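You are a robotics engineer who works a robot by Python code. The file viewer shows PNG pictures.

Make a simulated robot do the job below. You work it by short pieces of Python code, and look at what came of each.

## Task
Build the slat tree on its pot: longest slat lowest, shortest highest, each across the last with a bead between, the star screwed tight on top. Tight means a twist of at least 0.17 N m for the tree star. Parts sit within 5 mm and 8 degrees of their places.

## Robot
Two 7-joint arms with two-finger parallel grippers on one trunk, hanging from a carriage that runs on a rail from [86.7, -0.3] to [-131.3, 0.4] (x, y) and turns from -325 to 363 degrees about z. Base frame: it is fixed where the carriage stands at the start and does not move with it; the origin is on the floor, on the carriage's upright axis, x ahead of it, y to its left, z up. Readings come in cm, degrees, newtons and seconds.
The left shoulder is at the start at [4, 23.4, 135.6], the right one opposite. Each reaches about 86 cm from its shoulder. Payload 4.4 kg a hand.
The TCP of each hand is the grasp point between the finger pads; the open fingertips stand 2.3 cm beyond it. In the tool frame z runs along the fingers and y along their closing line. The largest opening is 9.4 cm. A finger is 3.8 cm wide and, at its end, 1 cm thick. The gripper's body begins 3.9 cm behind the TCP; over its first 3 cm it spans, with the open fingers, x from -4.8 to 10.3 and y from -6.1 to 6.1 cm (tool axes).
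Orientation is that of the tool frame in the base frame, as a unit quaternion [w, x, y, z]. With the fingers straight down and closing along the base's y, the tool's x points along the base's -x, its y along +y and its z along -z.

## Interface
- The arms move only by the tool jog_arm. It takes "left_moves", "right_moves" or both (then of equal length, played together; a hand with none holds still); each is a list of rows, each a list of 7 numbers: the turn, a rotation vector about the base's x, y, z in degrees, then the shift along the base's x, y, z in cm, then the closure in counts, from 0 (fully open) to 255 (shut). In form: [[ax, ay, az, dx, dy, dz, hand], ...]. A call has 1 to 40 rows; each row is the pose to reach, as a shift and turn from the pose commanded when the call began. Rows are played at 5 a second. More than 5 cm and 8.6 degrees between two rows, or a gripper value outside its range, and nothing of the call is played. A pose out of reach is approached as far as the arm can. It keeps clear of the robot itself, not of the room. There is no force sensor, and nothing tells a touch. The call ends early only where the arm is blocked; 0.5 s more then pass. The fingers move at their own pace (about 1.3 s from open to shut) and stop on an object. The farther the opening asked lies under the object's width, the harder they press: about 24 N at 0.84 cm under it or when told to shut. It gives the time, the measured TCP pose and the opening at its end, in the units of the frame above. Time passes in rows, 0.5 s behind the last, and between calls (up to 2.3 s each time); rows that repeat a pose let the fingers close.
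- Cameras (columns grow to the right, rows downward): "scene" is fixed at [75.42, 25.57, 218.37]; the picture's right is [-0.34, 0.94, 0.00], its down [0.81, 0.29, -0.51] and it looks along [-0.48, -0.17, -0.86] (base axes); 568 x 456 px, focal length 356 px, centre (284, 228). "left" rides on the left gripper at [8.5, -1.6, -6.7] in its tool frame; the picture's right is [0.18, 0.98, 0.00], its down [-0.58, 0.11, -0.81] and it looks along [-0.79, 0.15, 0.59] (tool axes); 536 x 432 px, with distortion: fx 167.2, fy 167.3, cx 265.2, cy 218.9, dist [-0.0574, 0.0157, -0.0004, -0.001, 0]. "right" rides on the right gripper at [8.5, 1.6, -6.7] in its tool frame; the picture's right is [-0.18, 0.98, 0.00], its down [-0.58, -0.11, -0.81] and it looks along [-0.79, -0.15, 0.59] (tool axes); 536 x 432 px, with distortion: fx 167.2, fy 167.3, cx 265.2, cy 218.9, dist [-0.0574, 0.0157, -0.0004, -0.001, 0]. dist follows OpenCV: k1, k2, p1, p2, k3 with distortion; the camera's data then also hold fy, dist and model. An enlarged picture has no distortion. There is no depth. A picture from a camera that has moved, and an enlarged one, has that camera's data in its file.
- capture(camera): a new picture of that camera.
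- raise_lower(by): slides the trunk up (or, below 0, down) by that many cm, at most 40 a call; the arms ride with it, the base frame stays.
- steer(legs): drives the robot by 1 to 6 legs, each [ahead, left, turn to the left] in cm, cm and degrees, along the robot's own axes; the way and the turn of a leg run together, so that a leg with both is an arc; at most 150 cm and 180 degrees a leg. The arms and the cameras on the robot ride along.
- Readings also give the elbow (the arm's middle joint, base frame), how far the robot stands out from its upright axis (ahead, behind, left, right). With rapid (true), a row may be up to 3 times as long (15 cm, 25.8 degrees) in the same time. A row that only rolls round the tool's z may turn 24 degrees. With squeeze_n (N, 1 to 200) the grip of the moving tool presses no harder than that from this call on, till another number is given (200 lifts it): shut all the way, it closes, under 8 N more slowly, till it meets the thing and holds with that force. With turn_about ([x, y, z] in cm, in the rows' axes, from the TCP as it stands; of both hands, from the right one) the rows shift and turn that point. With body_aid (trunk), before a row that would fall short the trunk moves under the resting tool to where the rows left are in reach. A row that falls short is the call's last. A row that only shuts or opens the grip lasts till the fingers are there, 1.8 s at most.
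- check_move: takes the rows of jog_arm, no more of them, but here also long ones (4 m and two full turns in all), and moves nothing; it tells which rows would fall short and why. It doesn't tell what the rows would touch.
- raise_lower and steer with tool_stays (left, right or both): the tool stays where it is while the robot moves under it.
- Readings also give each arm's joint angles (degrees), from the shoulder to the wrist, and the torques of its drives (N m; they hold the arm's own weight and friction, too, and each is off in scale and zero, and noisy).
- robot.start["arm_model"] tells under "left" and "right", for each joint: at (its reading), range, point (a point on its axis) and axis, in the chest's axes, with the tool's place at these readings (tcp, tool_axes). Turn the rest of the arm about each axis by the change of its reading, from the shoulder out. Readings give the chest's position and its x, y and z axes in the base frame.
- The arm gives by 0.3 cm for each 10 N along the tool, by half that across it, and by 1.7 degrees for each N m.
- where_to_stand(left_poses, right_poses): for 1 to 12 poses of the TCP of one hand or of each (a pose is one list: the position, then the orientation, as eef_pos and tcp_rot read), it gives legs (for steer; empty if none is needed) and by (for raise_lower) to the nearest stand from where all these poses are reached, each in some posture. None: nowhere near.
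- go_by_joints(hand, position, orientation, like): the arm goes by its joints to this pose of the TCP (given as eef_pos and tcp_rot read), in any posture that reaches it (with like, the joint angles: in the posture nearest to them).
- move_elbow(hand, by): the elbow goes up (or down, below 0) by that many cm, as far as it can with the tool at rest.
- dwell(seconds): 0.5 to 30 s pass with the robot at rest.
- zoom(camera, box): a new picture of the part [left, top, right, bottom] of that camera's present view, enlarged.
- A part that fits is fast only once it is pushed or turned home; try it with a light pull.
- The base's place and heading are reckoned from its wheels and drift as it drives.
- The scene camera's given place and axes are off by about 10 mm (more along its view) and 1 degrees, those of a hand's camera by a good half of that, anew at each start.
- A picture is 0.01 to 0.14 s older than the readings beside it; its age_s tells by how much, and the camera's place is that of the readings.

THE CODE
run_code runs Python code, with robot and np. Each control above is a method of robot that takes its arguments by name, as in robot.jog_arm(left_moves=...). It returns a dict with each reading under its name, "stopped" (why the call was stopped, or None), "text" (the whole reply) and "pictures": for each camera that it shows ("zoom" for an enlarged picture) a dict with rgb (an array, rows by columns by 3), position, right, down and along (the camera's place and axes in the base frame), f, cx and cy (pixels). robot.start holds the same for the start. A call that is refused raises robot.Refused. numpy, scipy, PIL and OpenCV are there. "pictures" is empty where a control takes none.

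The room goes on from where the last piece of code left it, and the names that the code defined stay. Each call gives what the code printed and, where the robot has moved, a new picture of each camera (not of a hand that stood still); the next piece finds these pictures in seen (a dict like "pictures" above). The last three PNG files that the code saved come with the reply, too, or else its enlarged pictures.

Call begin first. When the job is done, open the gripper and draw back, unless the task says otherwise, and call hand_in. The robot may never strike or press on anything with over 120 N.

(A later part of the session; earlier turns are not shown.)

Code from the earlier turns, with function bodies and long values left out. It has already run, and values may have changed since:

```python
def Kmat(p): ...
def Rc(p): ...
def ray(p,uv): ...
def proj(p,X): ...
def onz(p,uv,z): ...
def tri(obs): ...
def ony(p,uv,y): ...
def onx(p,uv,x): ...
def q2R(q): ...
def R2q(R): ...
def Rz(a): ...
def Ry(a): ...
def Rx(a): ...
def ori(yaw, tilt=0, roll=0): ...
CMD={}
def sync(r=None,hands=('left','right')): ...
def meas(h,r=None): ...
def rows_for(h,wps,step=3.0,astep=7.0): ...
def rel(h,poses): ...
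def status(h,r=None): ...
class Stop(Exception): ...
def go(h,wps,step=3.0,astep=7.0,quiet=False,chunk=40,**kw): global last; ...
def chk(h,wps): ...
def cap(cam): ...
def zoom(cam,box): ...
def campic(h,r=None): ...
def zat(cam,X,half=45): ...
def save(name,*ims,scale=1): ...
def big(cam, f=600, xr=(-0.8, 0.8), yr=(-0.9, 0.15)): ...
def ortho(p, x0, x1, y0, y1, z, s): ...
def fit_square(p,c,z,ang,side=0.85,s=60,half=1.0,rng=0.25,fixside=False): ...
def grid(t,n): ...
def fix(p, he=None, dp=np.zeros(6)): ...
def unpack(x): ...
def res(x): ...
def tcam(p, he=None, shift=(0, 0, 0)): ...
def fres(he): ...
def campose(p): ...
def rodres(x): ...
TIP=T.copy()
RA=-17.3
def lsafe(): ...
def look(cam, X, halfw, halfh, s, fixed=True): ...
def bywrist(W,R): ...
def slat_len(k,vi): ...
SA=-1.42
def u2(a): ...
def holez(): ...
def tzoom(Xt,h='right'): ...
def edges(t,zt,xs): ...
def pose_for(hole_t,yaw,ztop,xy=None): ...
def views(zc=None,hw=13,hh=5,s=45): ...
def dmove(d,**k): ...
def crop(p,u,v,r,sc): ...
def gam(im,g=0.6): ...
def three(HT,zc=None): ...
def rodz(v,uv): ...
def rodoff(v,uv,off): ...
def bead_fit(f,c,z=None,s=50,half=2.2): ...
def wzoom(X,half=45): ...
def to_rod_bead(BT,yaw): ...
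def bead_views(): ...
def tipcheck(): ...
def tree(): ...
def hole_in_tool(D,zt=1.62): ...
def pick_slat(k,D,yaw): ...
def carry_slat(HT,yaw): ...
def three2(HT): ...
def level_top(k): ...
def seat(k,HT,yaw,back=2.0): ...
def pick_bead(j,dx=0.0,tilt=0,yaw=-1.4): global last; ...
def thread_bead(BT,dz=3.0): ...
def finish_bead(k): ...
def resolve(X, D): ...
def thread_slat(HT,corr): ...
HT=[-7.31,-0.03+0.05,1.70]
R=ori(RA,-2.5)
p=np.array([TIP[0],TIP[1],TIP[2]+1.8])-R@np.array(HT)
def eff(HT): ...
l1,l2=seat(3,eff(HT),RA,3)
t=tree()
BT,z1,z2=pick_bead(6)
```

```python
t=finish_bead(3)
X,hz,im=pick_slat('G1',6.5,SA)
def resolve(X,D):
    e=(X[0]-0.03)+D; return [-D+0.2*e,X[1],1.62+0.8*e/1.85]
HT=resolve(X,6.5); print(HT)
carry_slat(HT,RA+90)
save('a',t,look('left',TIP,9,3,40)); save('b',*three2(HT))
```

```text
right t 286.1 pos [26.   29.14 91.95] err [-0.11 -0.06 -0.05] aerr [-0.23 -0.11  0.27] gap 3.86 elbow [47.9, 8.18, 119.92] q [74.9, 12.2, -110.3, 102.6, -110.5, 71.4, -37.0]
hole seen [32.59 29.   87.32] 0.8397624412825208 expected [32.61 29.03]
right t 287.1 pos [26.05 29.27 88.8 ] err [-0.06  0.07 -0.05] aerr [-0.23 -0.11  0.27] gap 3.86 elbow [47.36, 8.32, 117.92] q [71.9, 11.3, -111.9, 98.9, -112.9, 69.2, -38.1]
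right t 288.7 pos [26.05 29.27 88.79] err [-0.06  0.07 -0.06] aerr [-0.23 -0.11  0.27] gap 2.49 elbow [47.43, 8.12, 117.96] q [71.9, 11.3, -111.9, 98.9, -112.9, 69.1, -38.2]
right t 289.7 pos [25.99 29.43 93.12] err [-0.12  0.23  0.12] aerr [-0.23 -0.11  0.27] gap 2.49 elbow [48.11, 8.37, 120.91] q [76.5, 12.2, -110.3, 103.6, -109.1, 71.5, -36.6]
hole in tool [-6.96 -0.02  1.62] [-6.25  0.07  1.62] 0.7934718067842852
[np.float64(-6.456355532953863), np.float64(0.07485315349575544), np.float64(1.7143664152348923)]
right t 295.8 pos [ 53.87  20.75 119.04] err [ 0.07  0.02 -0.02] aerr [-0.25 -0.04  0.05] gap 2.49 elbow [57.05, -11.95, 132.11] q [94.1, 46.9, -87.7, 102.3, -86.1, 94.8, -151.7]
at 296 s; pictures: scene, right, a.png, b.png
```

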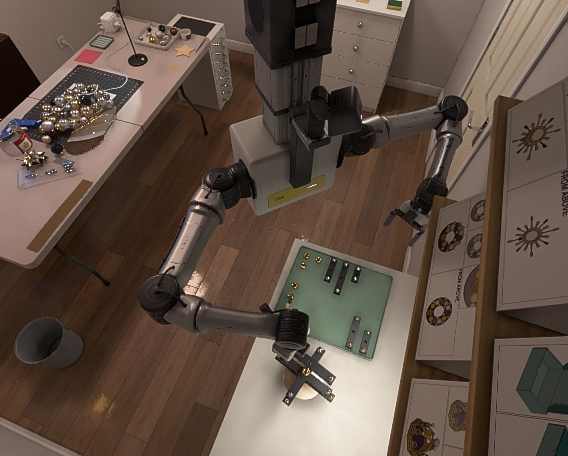

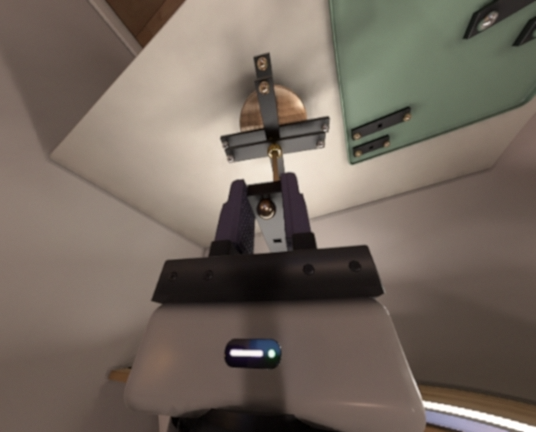

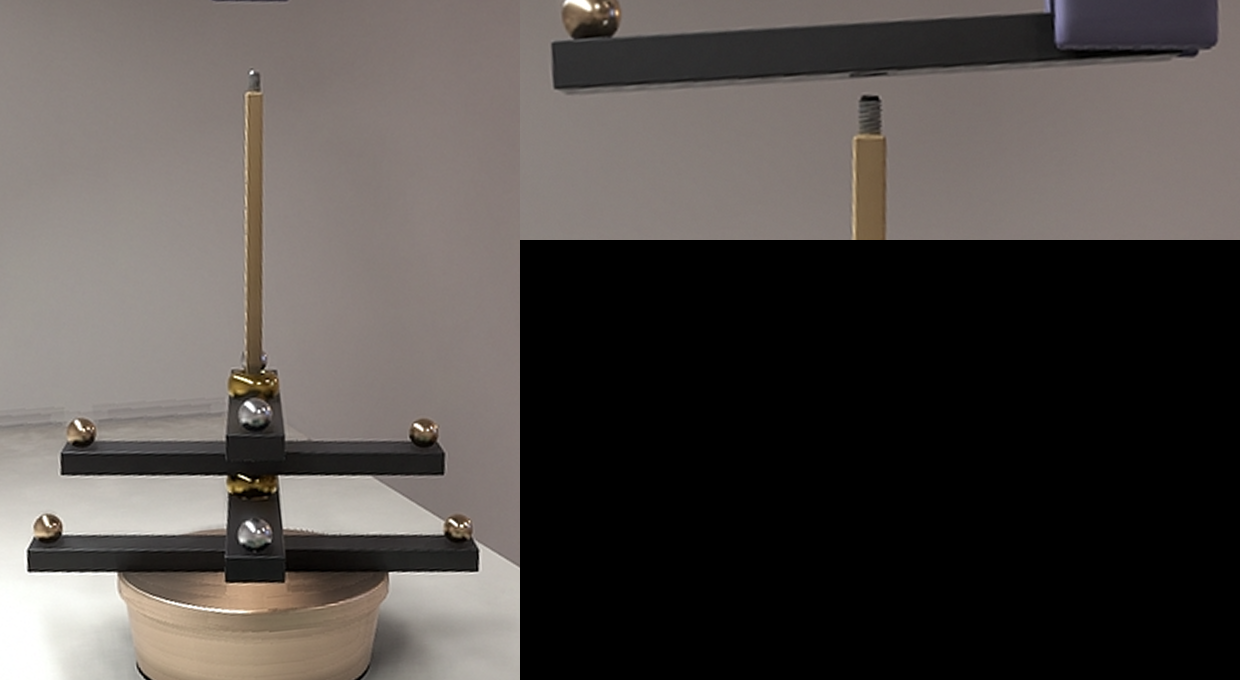

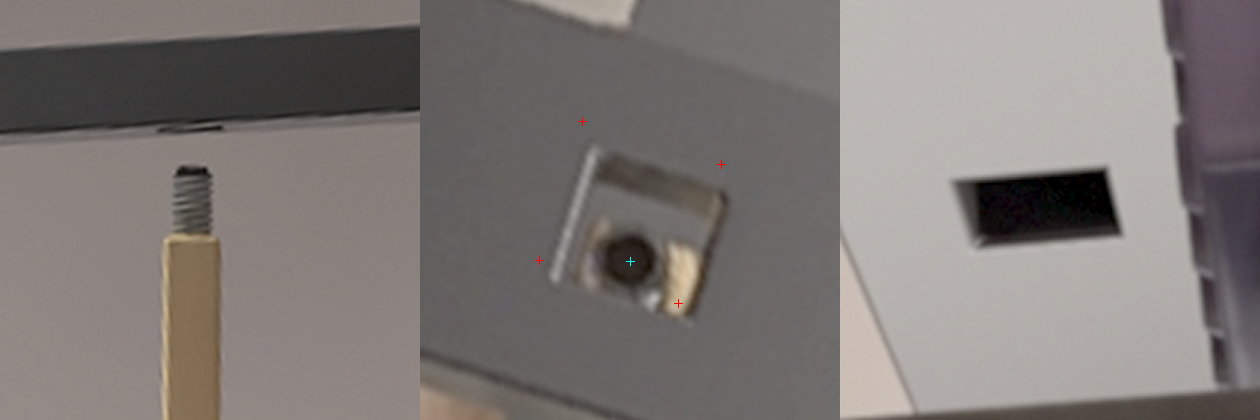

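```python
def relevel(off,yaw,tilt):
    p,R,_=CMD['right']; H=R.T@(TIP+np.array(off)-p)
    R=ori(yaw,tilt); p=TIP+[0,0,1.8]-R@H
    go('right',dict(p=p,R=R,hold=2)); return H
HT=relevel([0.12,0.08,1.59],RA+90,-3.7); print(HT)
save('b',*three2(HT))
```

```text
right t 296.7 pos [ 53.67  20.54 118.92] err [ 0.02 -0.01  0.08] aerr [-0.13 -0.23 -0.21] gap 2.49 elbow [57.2, -12.89, 132.59] q [94.5, 48.7, -88.4, 105.1, -87.9, 90.9, -150.8]
[-6.57 -0.02  1.92]
at 297 s; pictures: scene, right, b.png
```

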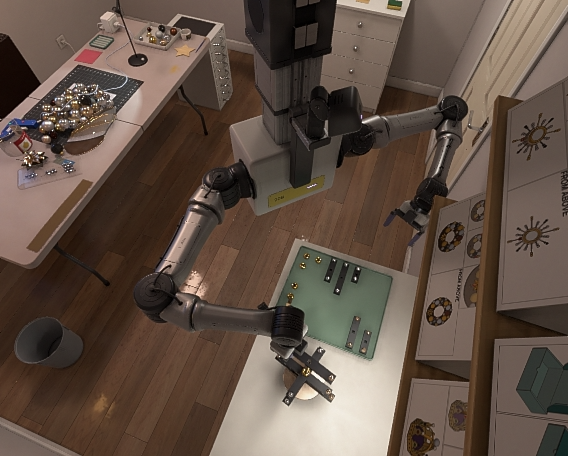

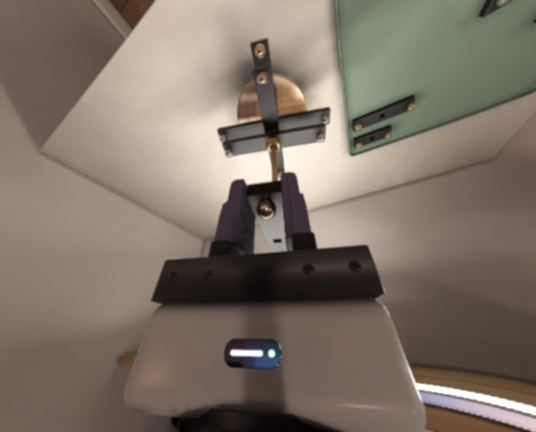

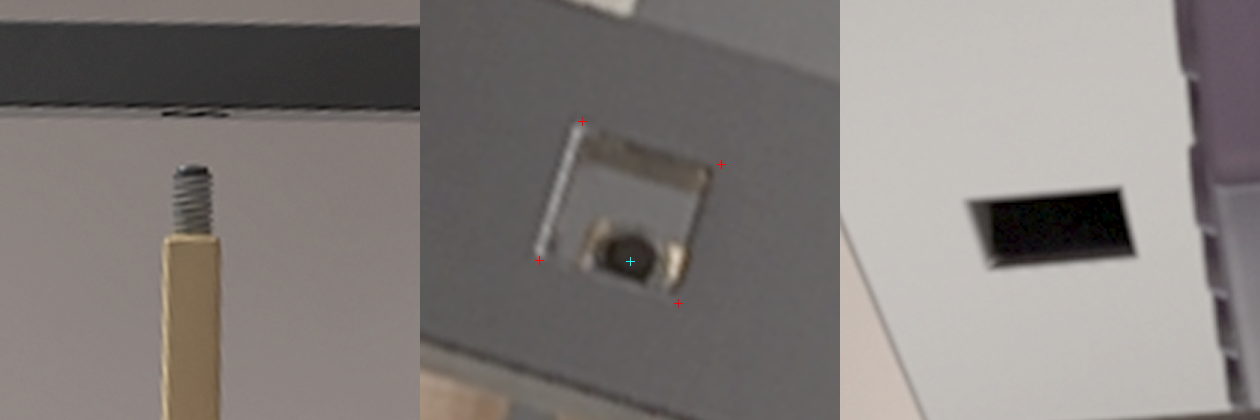

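```python
thread_slat(HT,[0.0,0.04])
```

```text
right t 297.2 pos [ 53.67  20.64 118.9 ] err [0.02 0.05 0.06] aerr [-0.1  -0.07 -0.2 ] gap 2.49 elbow [57.05, -12.76, 132.19] q [94.6, 48.5, -88.3, 105.0, -87.8, 91.0, -150.7]
right t 298.2 pos [ 53.49  20.49 117.35] err [-0.16 -0.1   0.01] aerr [-0.1  -0.07 -0.2 ] gap 2.49 elbow [57.18, -12.99, 131.81] q [93.1, 48.7, -88.9, 105.5, -89.1, 89.7, -150.5]
right t 299.5 pos [ 53.69  20.67 116.04] err [0.04 0.08 0.1 ] aerr [-0.1  -0.07 -0.2 ] gap 2.49 elbow [56.96, -13.02, 131.15] q [91.8, 48.8, -89.4, 105.5, -90.4, 88.5, -150.5]
at 299 s; pictures: scene, right, a.png
```

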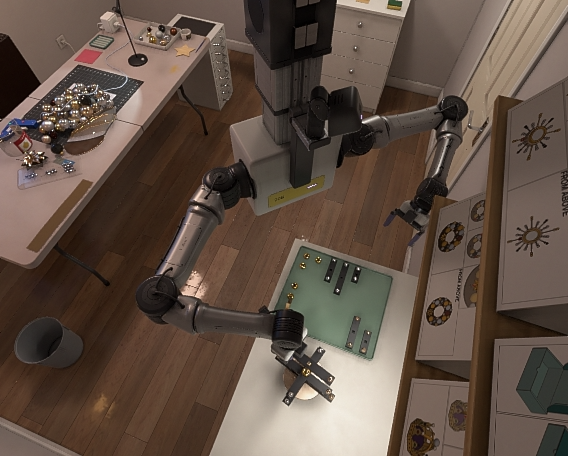

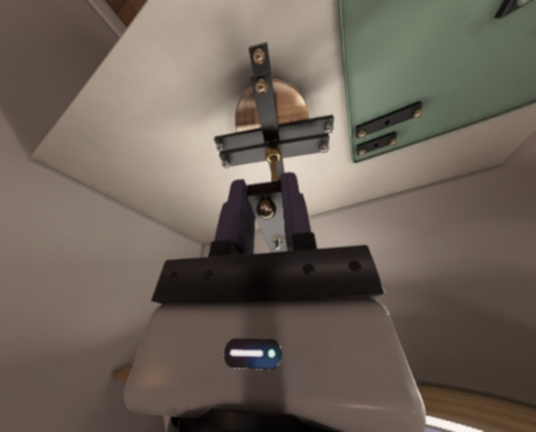

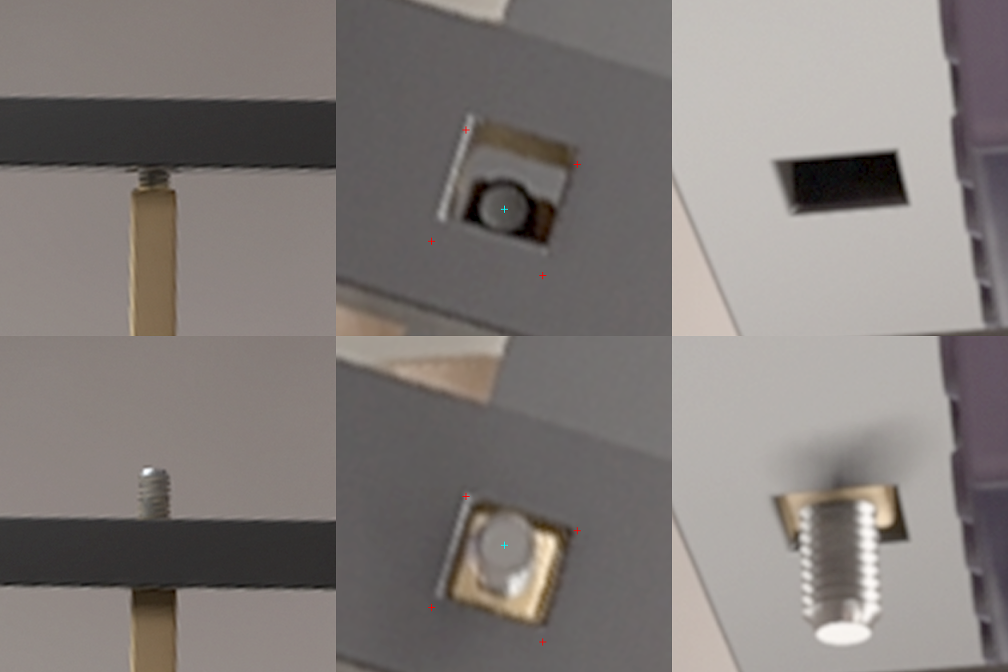

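```python
dmove([0.03,0,-5],step=0.8)
l1,l2=seat(4,eff(HT),RA+90,3); t=tree()
BT,z1,z2=pick_bead(1)
save('a',t,np.concatenate([l1['rgb'][::2,::2],l2['rgb'][::2,::2]],0))
save('b',z2['rgb'][:,100:436],*thread_bead(BT))
```

```text
right t 301.2 pos [ 53.74  20.68 110.87] err [ 0.06  0.09 -0.07] aerr [-0.03 -0.16 -0.2 ] gap 2.49 elbow [56.84, -12.55, 128.49] q [87.0, 48.7, -91.1, 105.4, -94.9, 84.1, -150.4]
right t 304.0 pos [ 53.76  20.73 103.75] err [0.08 0.14 0.08] aerr [-0.1  -0.07 -0.2 ] gap 2.49 elbow [56.72, -12.45, 125.98] q [80.7, 47.7, -94.4, 103.0, -100.8, 77.3, -150.7]
right t 308.0 pos [ 52.96  17.91 121.58] err [0.18 0.19 0.08] aerr [-0.1  -0.07 -0.2 ] gap 3.9 elbow [56.92, -15.55, 133.53] q [95.9, 52.4, -86.2, 109.9, -85.8, 93.7, -149.6]
right t 313.6 pos [15.88 13.4  93.53] err [-0.02  0.    0.03] aerr [-0.11  0.    0.25] gap 3.9 elbow [47.01, 5.58, 114.13] q [66.3, 13.8, -114.8, 132.5, -127.5, 85.2, -8.1]
bead seen [15.89 13.45 86.92] [2.59 2.99]
before [0.08 0.06 1.88] [2.58 3.39] z 88.74578441033276 88.94
right t 317.8 pos [15.87 13.61 94.09] err [-0.03  0.18  0.09] aerr [0.   0.   0.25] gap 2.37 elbow [47.7, 5.63, 114.71] q [66.5, 13.8, -113.8, 132.8, -126.6, 85.8, -8.4]
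right t 322.9 pos [ 55.76  27.06 118.79] err [0.11 0.06 0.04] aerr [ 0.07 -0.09  0.15] gap 2.37 elbow [56.17, -5.54, 132.68] q [93.4, 37.5, -88.4, 88.2, -87.4, 93.7, -156.8]
right t 325.0 pos [ 55.76  27.   115.73] err [ 0.11 -0.   -0.02] aerr [ 0.07 -0.09  0.15] gap 2.37 elbow [56.35, -5.37, 130.98] q [90.8, 37.7, -89.3, 88.7, -89.3, 91.3, -156.5]
at 325 s; pictures: scene, right, a.png, b.png
```

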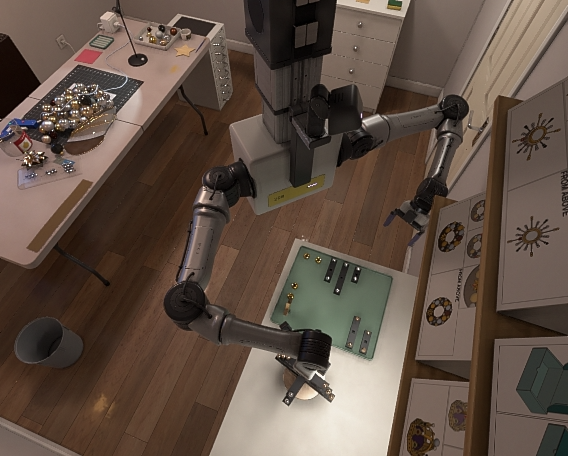

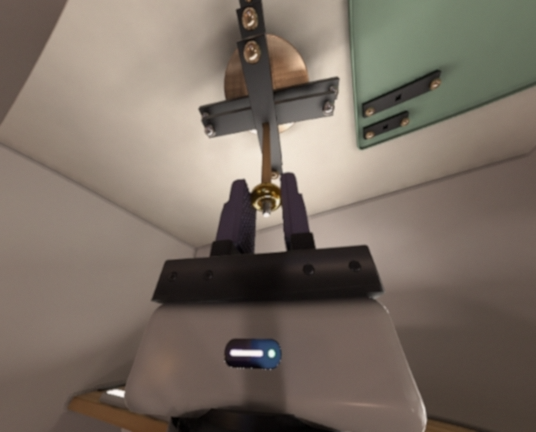

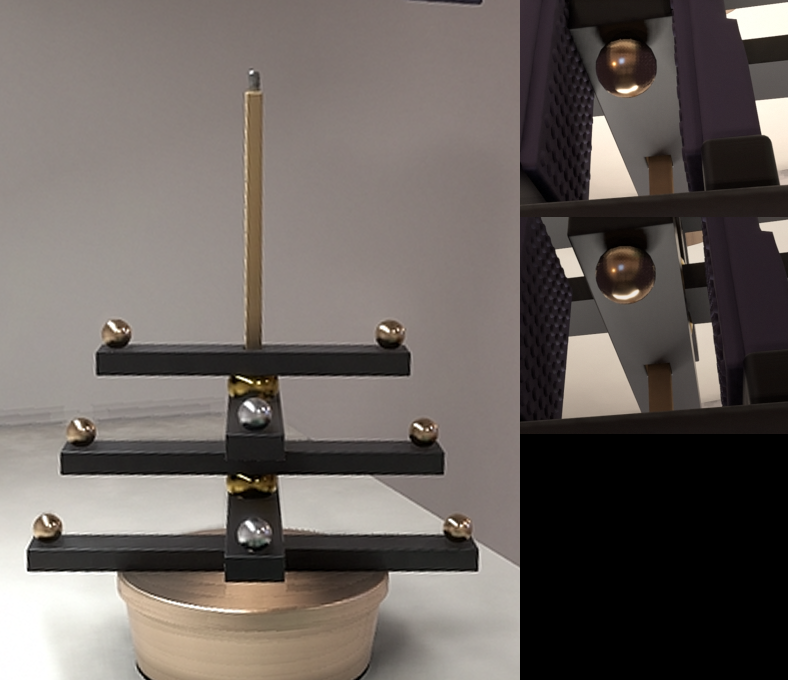

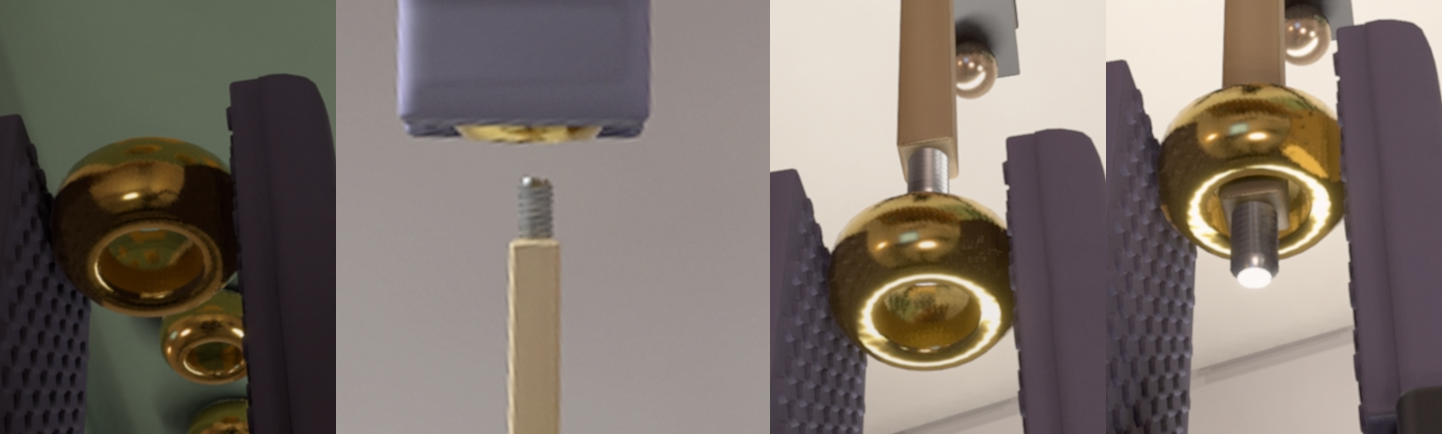

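```python
t=finish_bead(4)
X,hz,im=pick_slat('S1',6.1,SA-180)
HT=resolve(X,6.1); print(HT)
carry_slat(HT,RA)
save('a',t,look('left',TIP,9,3,40)); save('b',*three2(HT))
```

```text
right t 337.9 pos [22.   29.56 91.92] err [ 0.04  0.27 -0.08] aerr [ 0.11 -0.35  0.27] gap 3.84 elbow [45.49, 7.94, 115.07] q [65.6, 9.8, -102.3, 102.4, -117.6, 80.5, 144.2]
hole seen [15.76 29.69 87.32] 0.8834486012451594 expected [15.86 29.44]
right t 339.0 pos [22.15 29.38 88.84] err [ 0.19  0.09 -0.01] aerr [ 0.11 -0.35  0.39] gap 3.84 elbow [44.59, 7.57, 113.35] q [63.0, 9.4, -103.8, 99.1, -120.1, 78.0, 142.7]
right t 340.4 pos [22.14 29.38 88.84] err [ 0.18  0.09 -0.01] aerr [ 0.11 -0.35  0.27] gap 2.47 elbow [44.59, 7.57, 113.35] q [63.0, 9.5, -103.8, 99.1, -120.1, 78.0, 142.7]
right t 341.5 pos [21.93 29.38 92.96] err [-0.03  0.09 -0.04] aerr [-0.   -0.34  0.39] gap 2.47 elbow [46.01, 8.21, 115.72] q [66.8, 9.9, -101.9, 103.7, -116.5, 81.2, 144.8]
hole in tool [-6.67 -0.05  1.62] [-6.67 -0.04  1.62] 0.8922268958020765
[np.float64(-6.219160465652707), np.float64(-0.04220934103019322), np.float64(1.3623557499400913)]
right t 351.4 pos [ 49.78  29.01 118.7 ] err [ 0.06  0.2  -0.01] aerr [-0.11  0.02 -0.19] gap 2.47 elbow [55.3, -2.93, 130.15] q [86.5, 33.2, -79.3, 94.0, -92.2, 99.0, -56.9]
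at 351 s; pictures: scene, right, a.png, b.png
```

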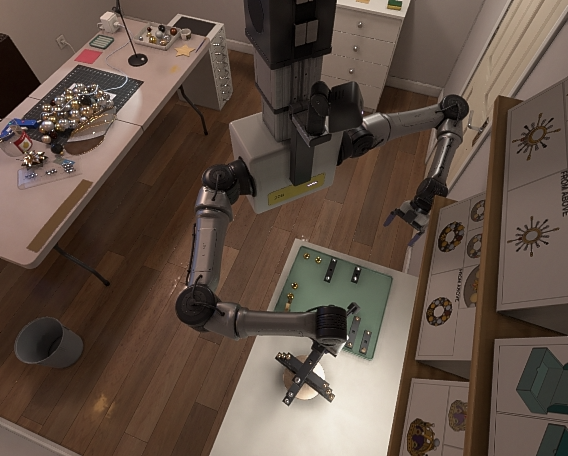

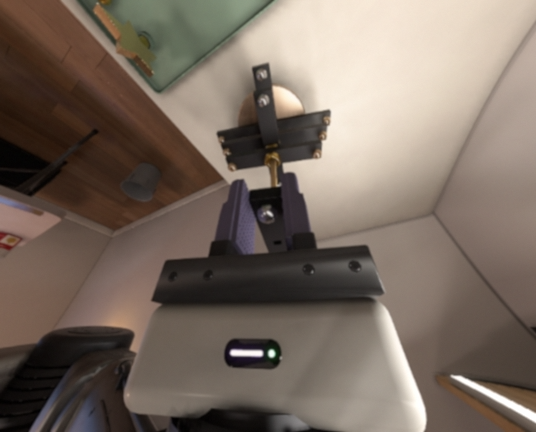

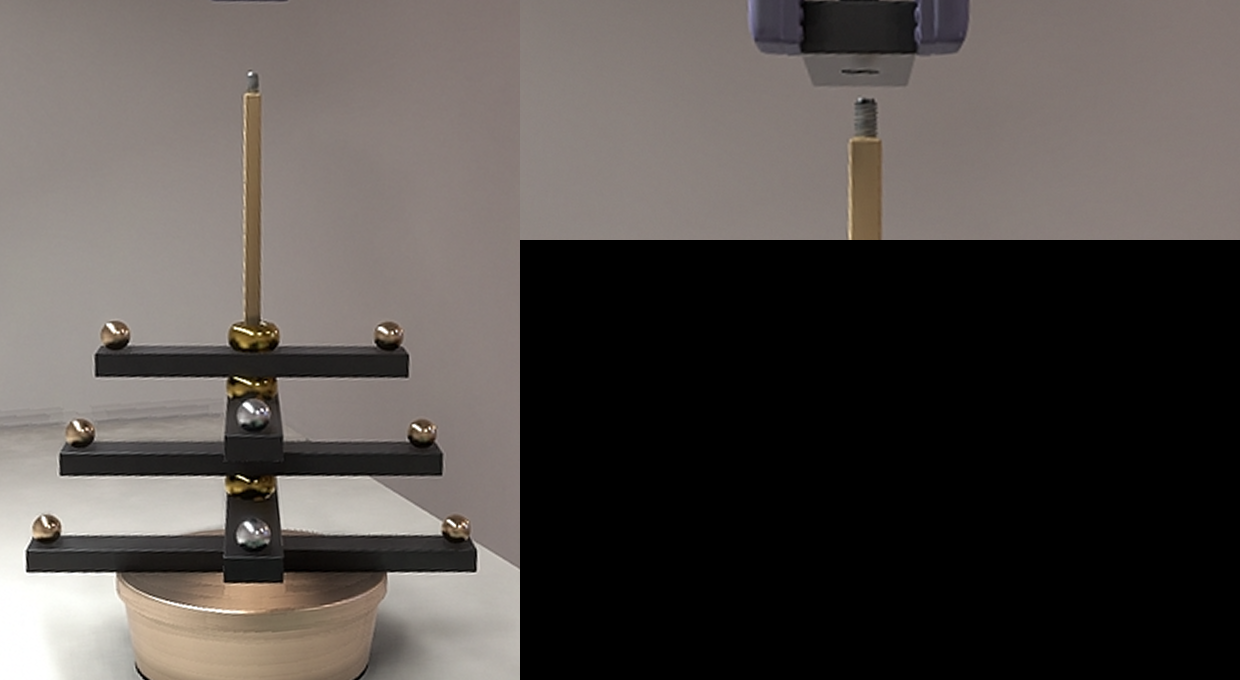

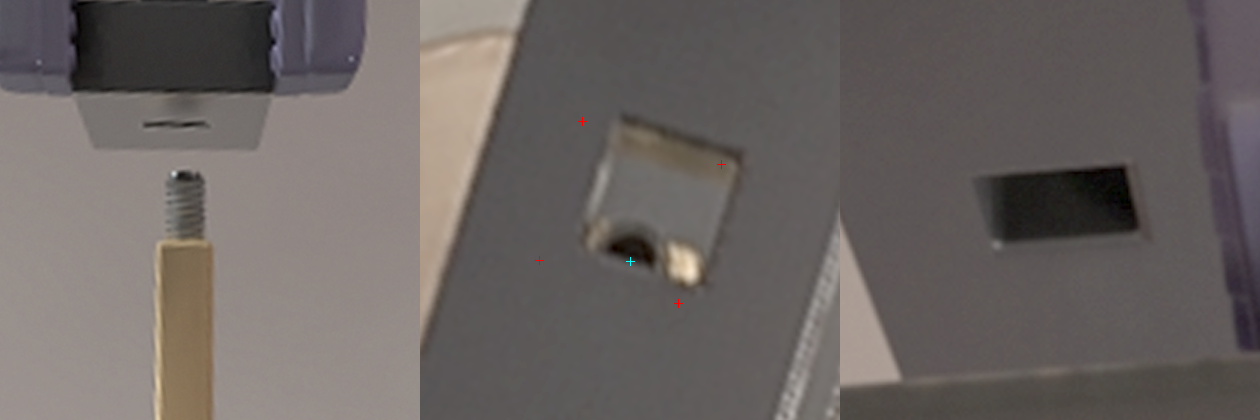

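```python
HT=relevel([-0.08,0.2,1.77],RA,0); print(HT)
save('b',*three2(HT))
```

```text
right t 352.1 pos [ 49.95  28.65 118.63] err [ 0.15  0.04 -0.11] aerr [-0.11  0.02 -0.19] gap 2.47 elbow [55.51, -3.25, 130.08] q [86.5, 33.7, -79.3, 94.3, -92.2, 99.0, -57.1]
[-6.08  0.12  1.39]
at 352 s; pictures: scene, b.png
```

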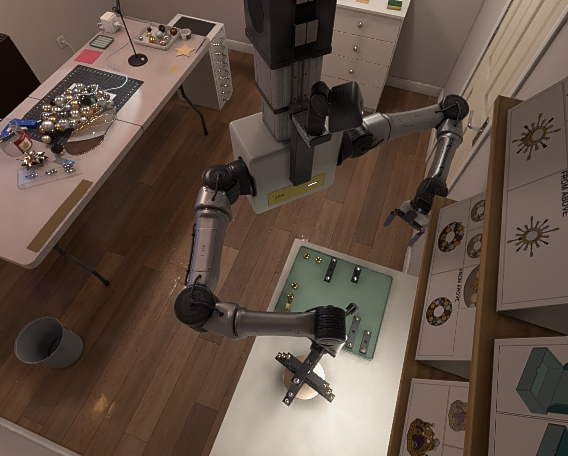

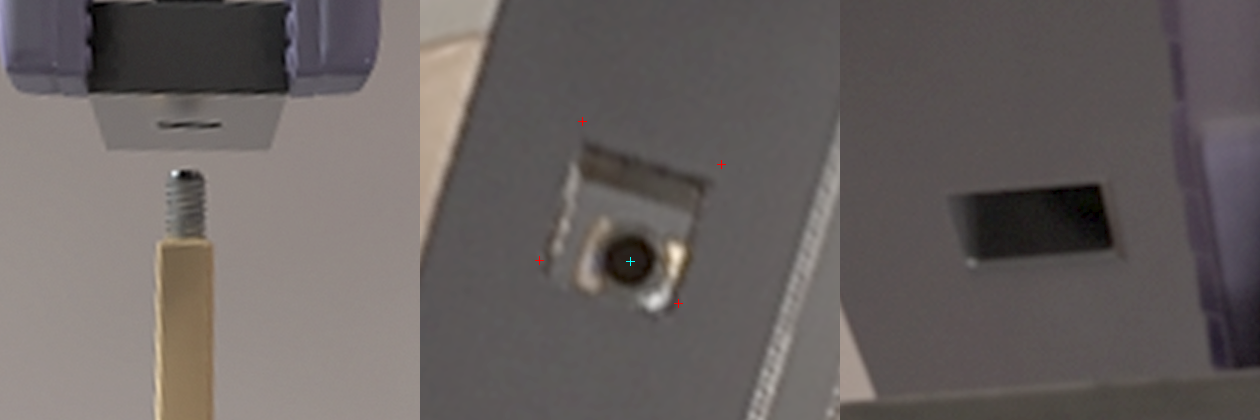

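```python
dmove([-0.07,0.04,0]); dmove([0,0,-1.45],hold=2)
save('b',*three2(HT))
```

```text
right t 352.6 pos [ 49.83  28.82 118.93] err [0.1  0.17 0.19] aerr [-0.11  0.02 -0.19] gap 2.47 elbow [55.49, -2.78, 129.95] q [86.5, 33.5, -79.3, 94.3, -92.2, 99.1, -56.9]
right t 353.8 pos [ 49.8   28.83 117.36] err [0.07 0.18 0.07] aerr [-0.11  0.02 -0.19] gap 2.47 elbow [55.45, -3.0, 129.04] q [85.3, 33.6, -79.9, 94.4, -93.3, 97.9, -57.1]
at 354 s; pictures: scene, right, b.png
```

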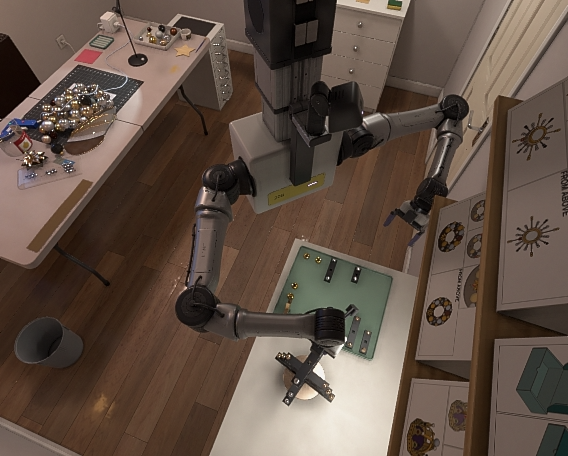

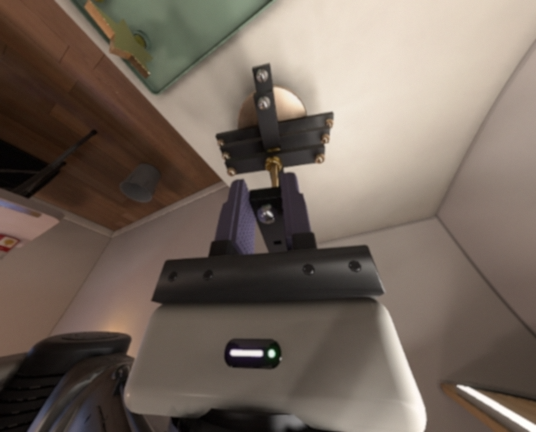

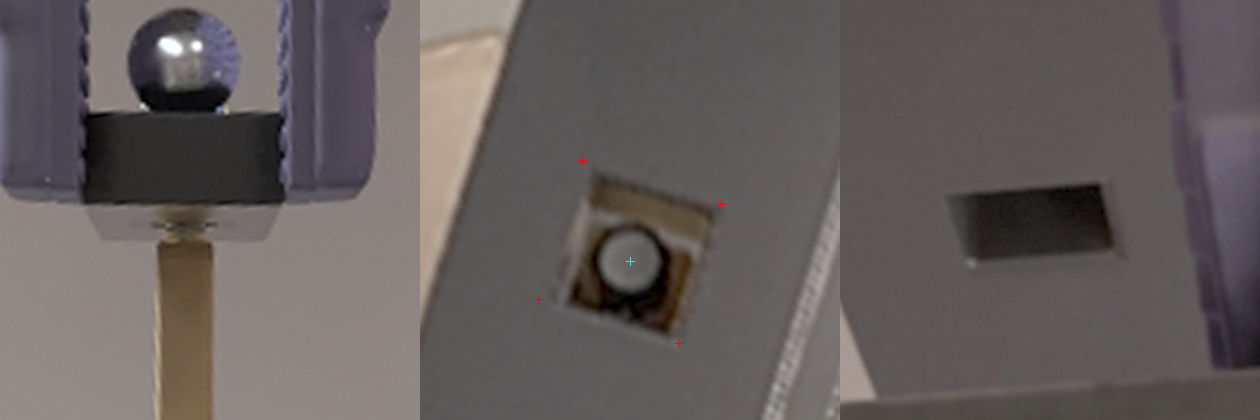

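```python
dmove([-0.02,-0.03,-1.4],step=0.3); a=three2(HT)
dmove([0,0,-2],step=0.5)
save('a',*a); save('b',zat('scene',TIP+[-2,-0.9,0],half=47))
```

```text
right t 355.3 pos [ 49.75  28.51 115.84] err [ 0.04 -0.11 -0.05] aerr [0.   0.   0.28] gap 2.47 elbow [55.45, -3.42, 128.59] q [84.0, 34.0, -80.4, 95.1, -94.4, 96.6, -57.3]
right t 356.4 pos [ 49.74  28.69 113.85] err [ 0.03  0.07 -0.04] aerr [-0.02 -0.11  0.28] gap 2.47 elbow [55.51, -3.59, 127.8] q [82.4, 33.9, -81.2, 94.8, -95.9, 95.1, -57.4]
at 356 s; pictures: scene, right, a.png, b.png
```

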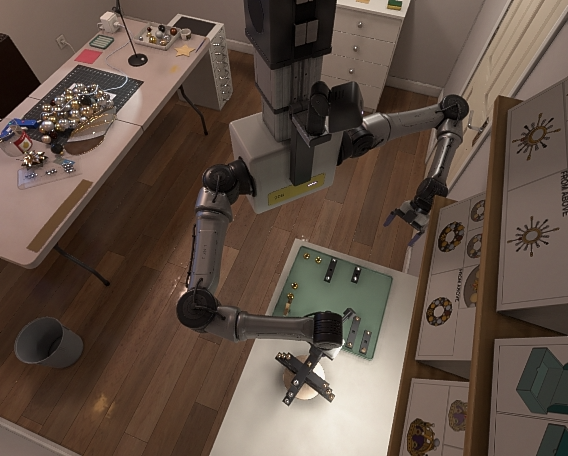

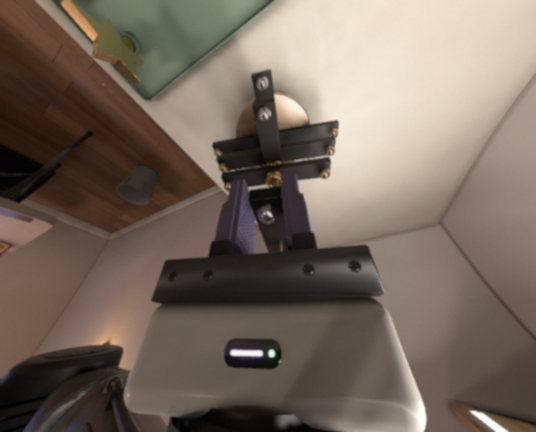

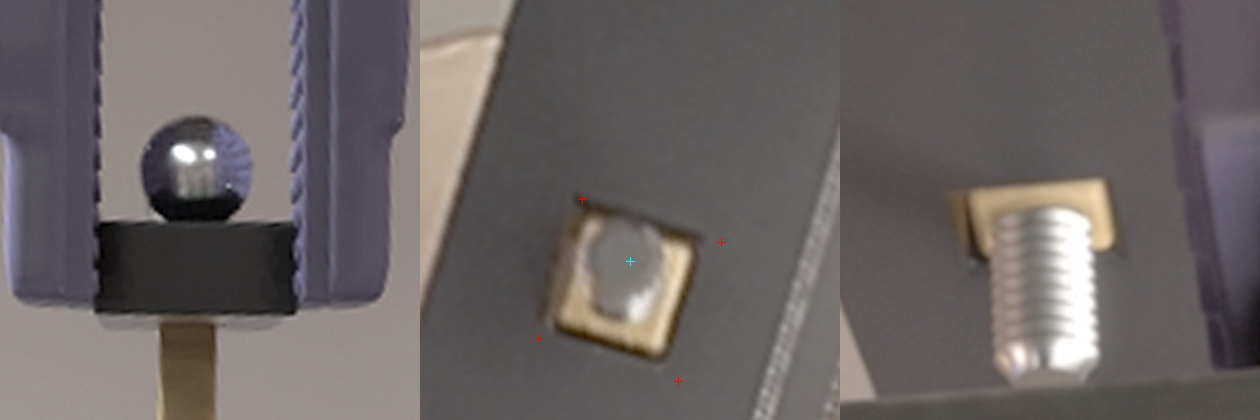

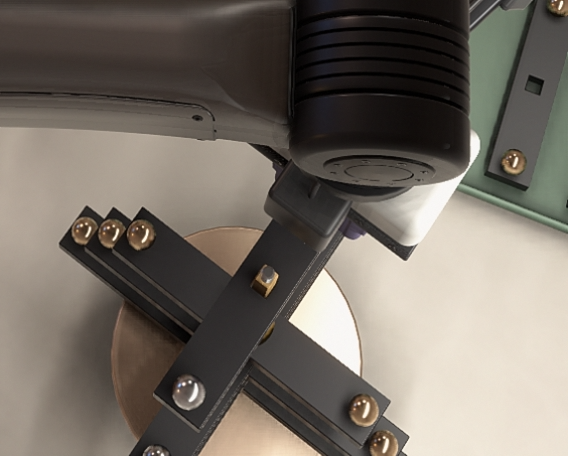

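```python
dmove([0.01,0.05,-2],step=0.6)
l1,l2=seat(5,eff(HT),RA,3); t=tree()
save('a',t,np.concatenate([l1['rgb'][::2,::2],l2['rgb'][::2,::2]],0))
BT,z1,z2=pick_bead(5)
save('b',z2['rgb'][:,100:436],*thread_bead(BT))
```

```text
right t 357.5 pos [ 49.77  28.83 111.84] err [ 0.05  0.16 -0.05] aerr [-0.11  0.02 -0.08] gap 2.47 elbow [55.03, -3.25, 126.73] q [80.7, 33.7, -82.1, 94.3, -97.5, 93.4, -57.5]
right t 360.3 pos [ 49.71  28.93 106.09] err [-0.01  0.26  0.03] aerr [0.02 0.11 0.05] gap 2.47 elbow [54.72, -3.45, 123.69] q [76.0, 33.4, -84.3, 92.6, -101.7, 88.5, -58.6]
right t 364.2 pos [ 46.96  29.45 121.51] err [ 0.1  -0.11  0.01] aerr [-0.11  0.02  0.05] gap 3.92 elbow [55.13, -1.84, 131.71] q [89.5, 31.2, -78.6, 96.1, -89.2, 101.1, -52.5]
right t 370.0 pos [11.61 18.55 93.3 ] err [ 0.16  0.05 -0.2 ] aerr [-0.11  0.12 -0.09] gap 3.92 elbow [42.75, 12.13, 117.07] q [70.4, 1.7, -116.5, 122.2, -121.2, 79.3, -5.1]
bead seen [11.25 18.71 86.92] [2.55 2.94]
before [-0.06 -0.02  1.88] [2.6  3.44] z 88.84247804492578 88.86
right t 374.1 pos [11.41 18.8  94.01] err [0.06 0.19 0.01] aerr [-0.23  0.12  0.02] gap 2.38 elbow [42.64, 12.67, 117.85] q [71.5, 1.0, -116.0, 122.6, -119.9, 79.3, -4.6]
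right t 379.2 pos [ 55.65  26.86 118.8 ] err [ 0.04 -0.    0.05] aerr [ 0.02  0.16 -0.11] gap 2.38 elbow [55.95, -5.79, 135.34] q [97.9, 37.6, -96.2, 88.7, -83.6, 88.8, -156.8]
right t 381.3 pos [ 55.64  26.97 115.72] err [ 0.03  0.11 -0.03] aerr [ 0.02  0.16 -0.11] gap 2.38 elbow [55.8, -5.58, 133.85] q [95.2, 37.8, -97.0, 89.1, -85.7, 86.3, -156.4]
at 381 s; pictures: scene, right, a.png, b.png
```

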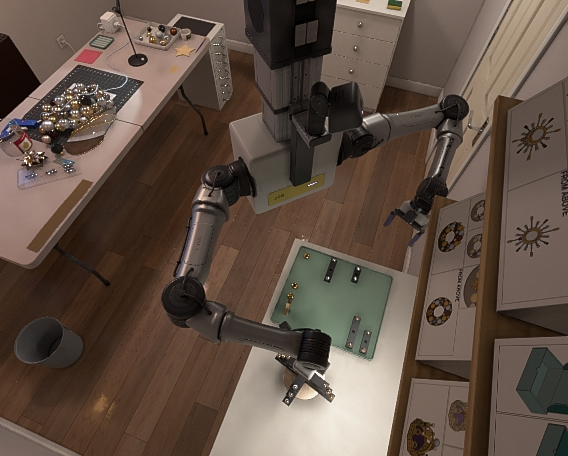

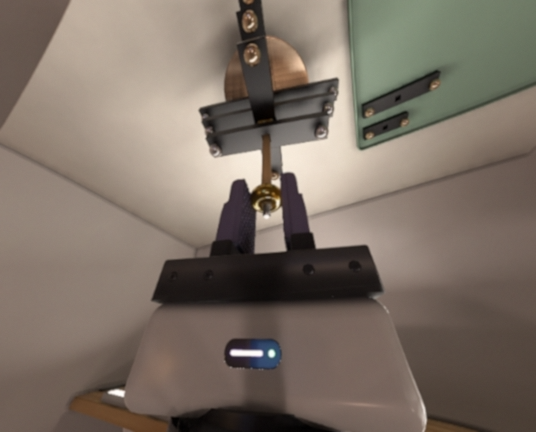

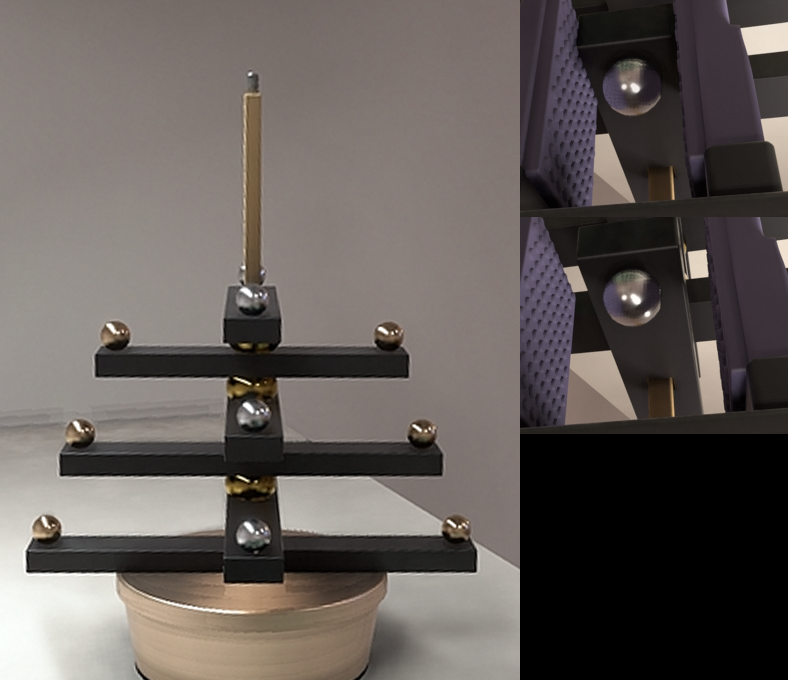

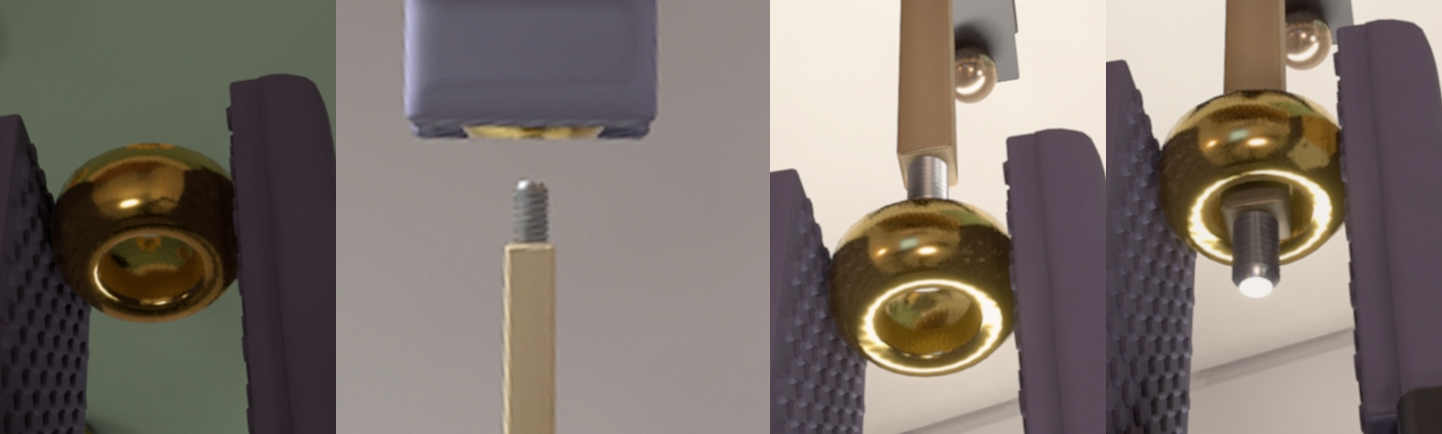

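```python
t=finish_bead(5)
def hole_in_tool(D,zt=1.55):
    hz=tzoom([-D,0,zt]); t=tcam(hz)
    X,h,sc,im=fit_square(t,[-D,0],zt,0,side=0.86,rng=0.4,half=1.4)
    return X,h,hz,im
X,hz,im=pick_slat('G3',0,SA)
HT=[0.4*(X[0]-0.03),X[1],1.55+0.6*(X[0]-0.03)/1.08]; print(HT)
carry_slat(HT,RA+90)
def two(HT):
    l=look('left',TIP+[0,0,0.3],3.5,2.6,80); hz=tzoom(HT); u,v=proj(tcam(hz),HT); o=crop(hz,u,v,104,2)
    return [gam(l['rgb'],.6),gam(o)]
save('a',t,np.clip(im*2.,0,255).astype(np.uint8)); save('b',*two(HT))
```

```text
right t 391.1 pos [34.77 39.2  91.9 ] err [ 0.13  0.2  -0.1 ] aerr [-0.35 -0.11  0.16] gap 3.88 elbow [45.9, 11.57, 121.49] q [76.9, 5.9, -109.9, 74.2, -97.4, 66.6, -61.4]
hole seen [34.67 38.89 87.32] 0.9264724580984107 expected [34.64 39.  ]
right t 392.1 pos [34.74 39.11 88.74] err [ 0.1   0.11 -0.11] aerr [-0.35 -0.22  0.16] gap 3.88 elbow [44.51, 11.4, 119.7] q [74.0, 4.6, -110.9, 70.6, -98.7, 64.6, -62.6]
right t 393.7 pos [34.72 39.11 88.73] err [ 0.08  0.11 -0.12] aerr [-0.35 -0.11  0.16] gap 2.55 elbow [44.78, 11.66, 119.69] q [74.0, 4.6, -110.9, 70.6, -98.7, 64.6, -62.6]
right t 395.0 pos [34.73 39.17 93.18] err [0.09 0.17 0.18] aerr [-0.35 -0.22  0.16] gap 2.55 elbow [46.13, 11.4, 122.39] q [78.0, 6.4, -109.2, 75.6, -97.1, 67.7, -60.9]
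hole in tool [-0.22 -0.03  1.55] [-0.27 -0.07  1.55] 0.960222202359101
[np.float64(-0.1188385048365249), np.float64(-0.07488736067691865), np.float64(1.3849465210603822)]
right t 401.4 pos [ 55.58  26.8  118.82] err [ 0.04 -0.03  0.09] aerr [-0.09 -0.07  0.05] gap 2.55 elbow [56.35, -5.7, 134.1] q [96.0, 37.9, -93.0, 89.1, -85.4, 90.8, -156.4]
at 401 s; pictures: scene, right, a.png, b.png
```

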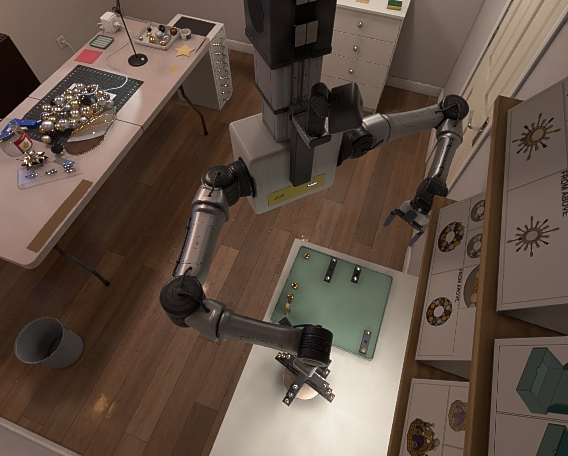

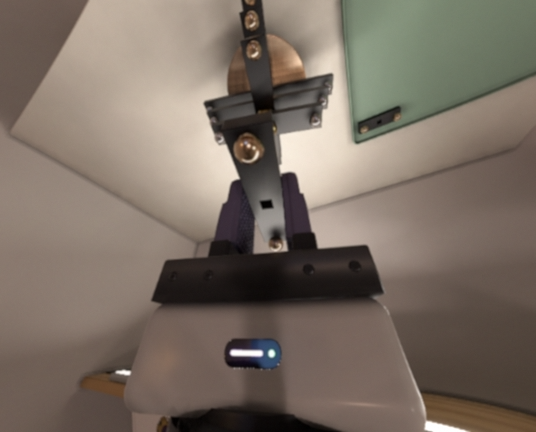

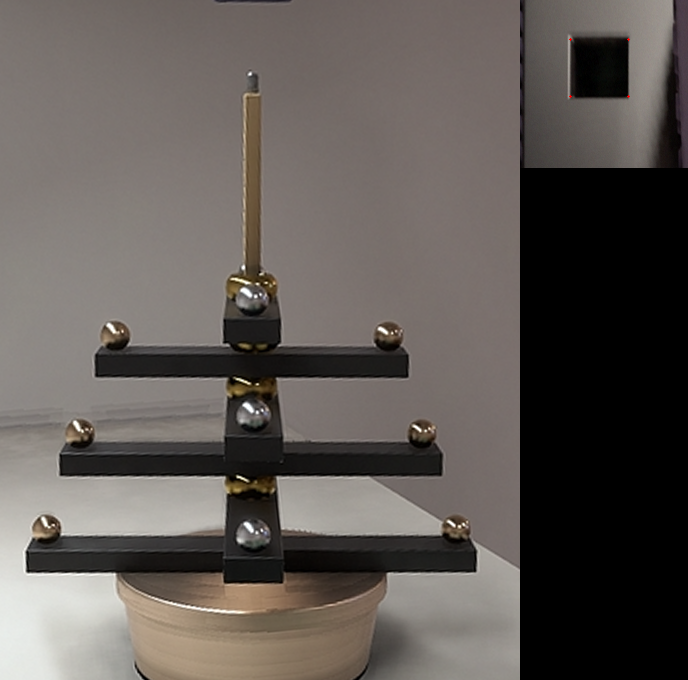

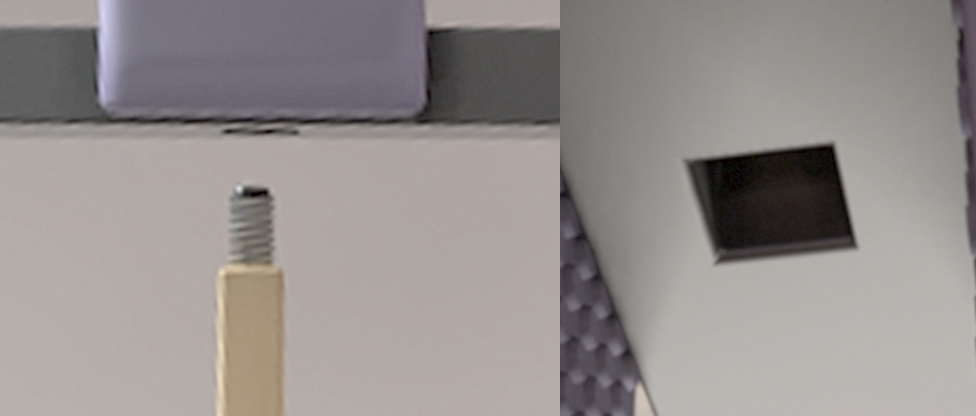

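```python
dmove(0.1*u2(RA+90)+CMD['right'][1]@np.array([0,-0.03,0])); dmove([0,0,-1.5],hold=2)
save('b',*two(HT))
```

```text
right t 402.1 pos [ 55.63  26.92 118.67] err [ 0.03  0.01 -0.06] aerr [-0.09 -0.07  0.05] gap 2.55 elbow [56.17, -5.39, 134.32] q [95.9, 37.7, -93.0, 88.7, -85.4, 90.8, -156.5]
right t 403.2 pos [ 55.6   27.1  117.18] err [ 0.    0.19 -0.05] aerr [-0.09 -0.07  0.05] gap 2.55 elbow [56.27, -5.66, 133.42] q [94.6, 37.7, -93.4, 88.9, -86.4, 89.5, -156.4]
at 403 s; pictures: scene, right, b.png
```

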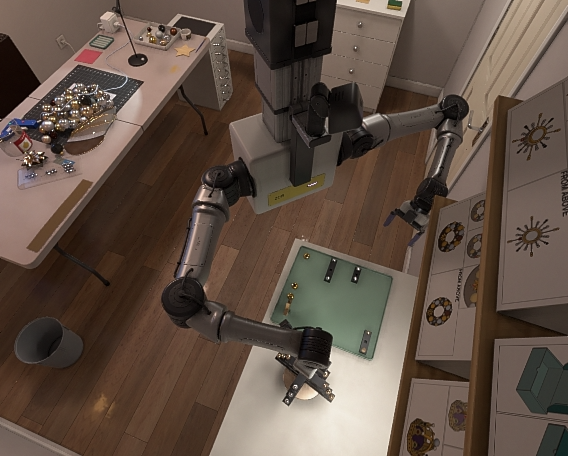

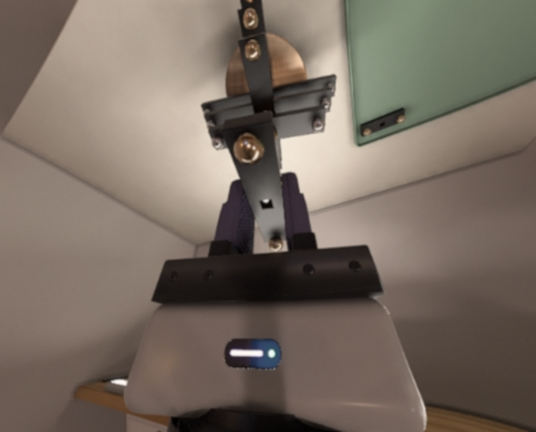

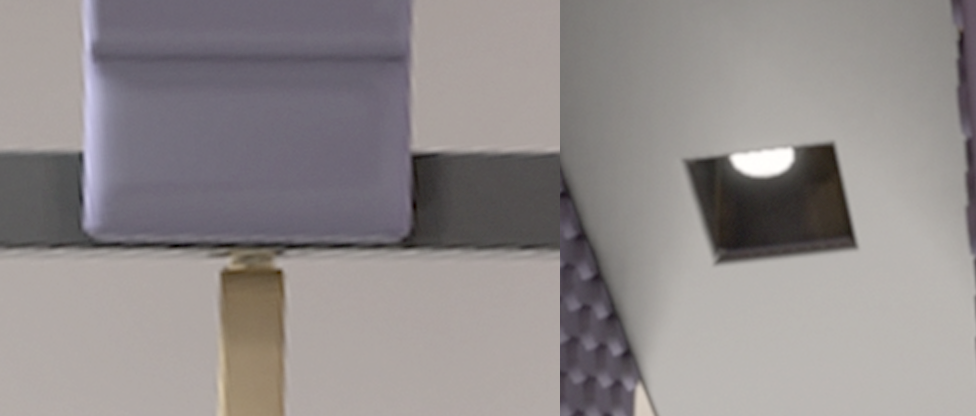

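```python
dmove(-0.04*u2(RA+90)+CMD['right'][1]@np.array([0,-0.05,0])+[0,0,-0.1]); dmove([0,0,-1.3],step=0.3)
save('b',*two(HT))
```

```text
right t 403.7 pos [ 55.8   26.92 117.12] err [ 0.17  0.06 -0.01] aerr [-0.09 -0.07  0.05] gap 2.55 elbow [56.22, -5.84, 133.35] q [94.5, 37.8, -93.4, 88.8, -86.5, 89.5, -156.6]
right t 405.2 pos [ 55.79  27.06 115.72] err [ 0.16  0.2  -0.11] aerr [-0.09 -0.07  0.05] gap 2.55 elbow [56.29, -5.74, 133.1] q [93.7, 37.8, -94.6, 89.0, -87.1, 87.7, -156.5]
at 405 s; pictures: scene, right, b.png
```

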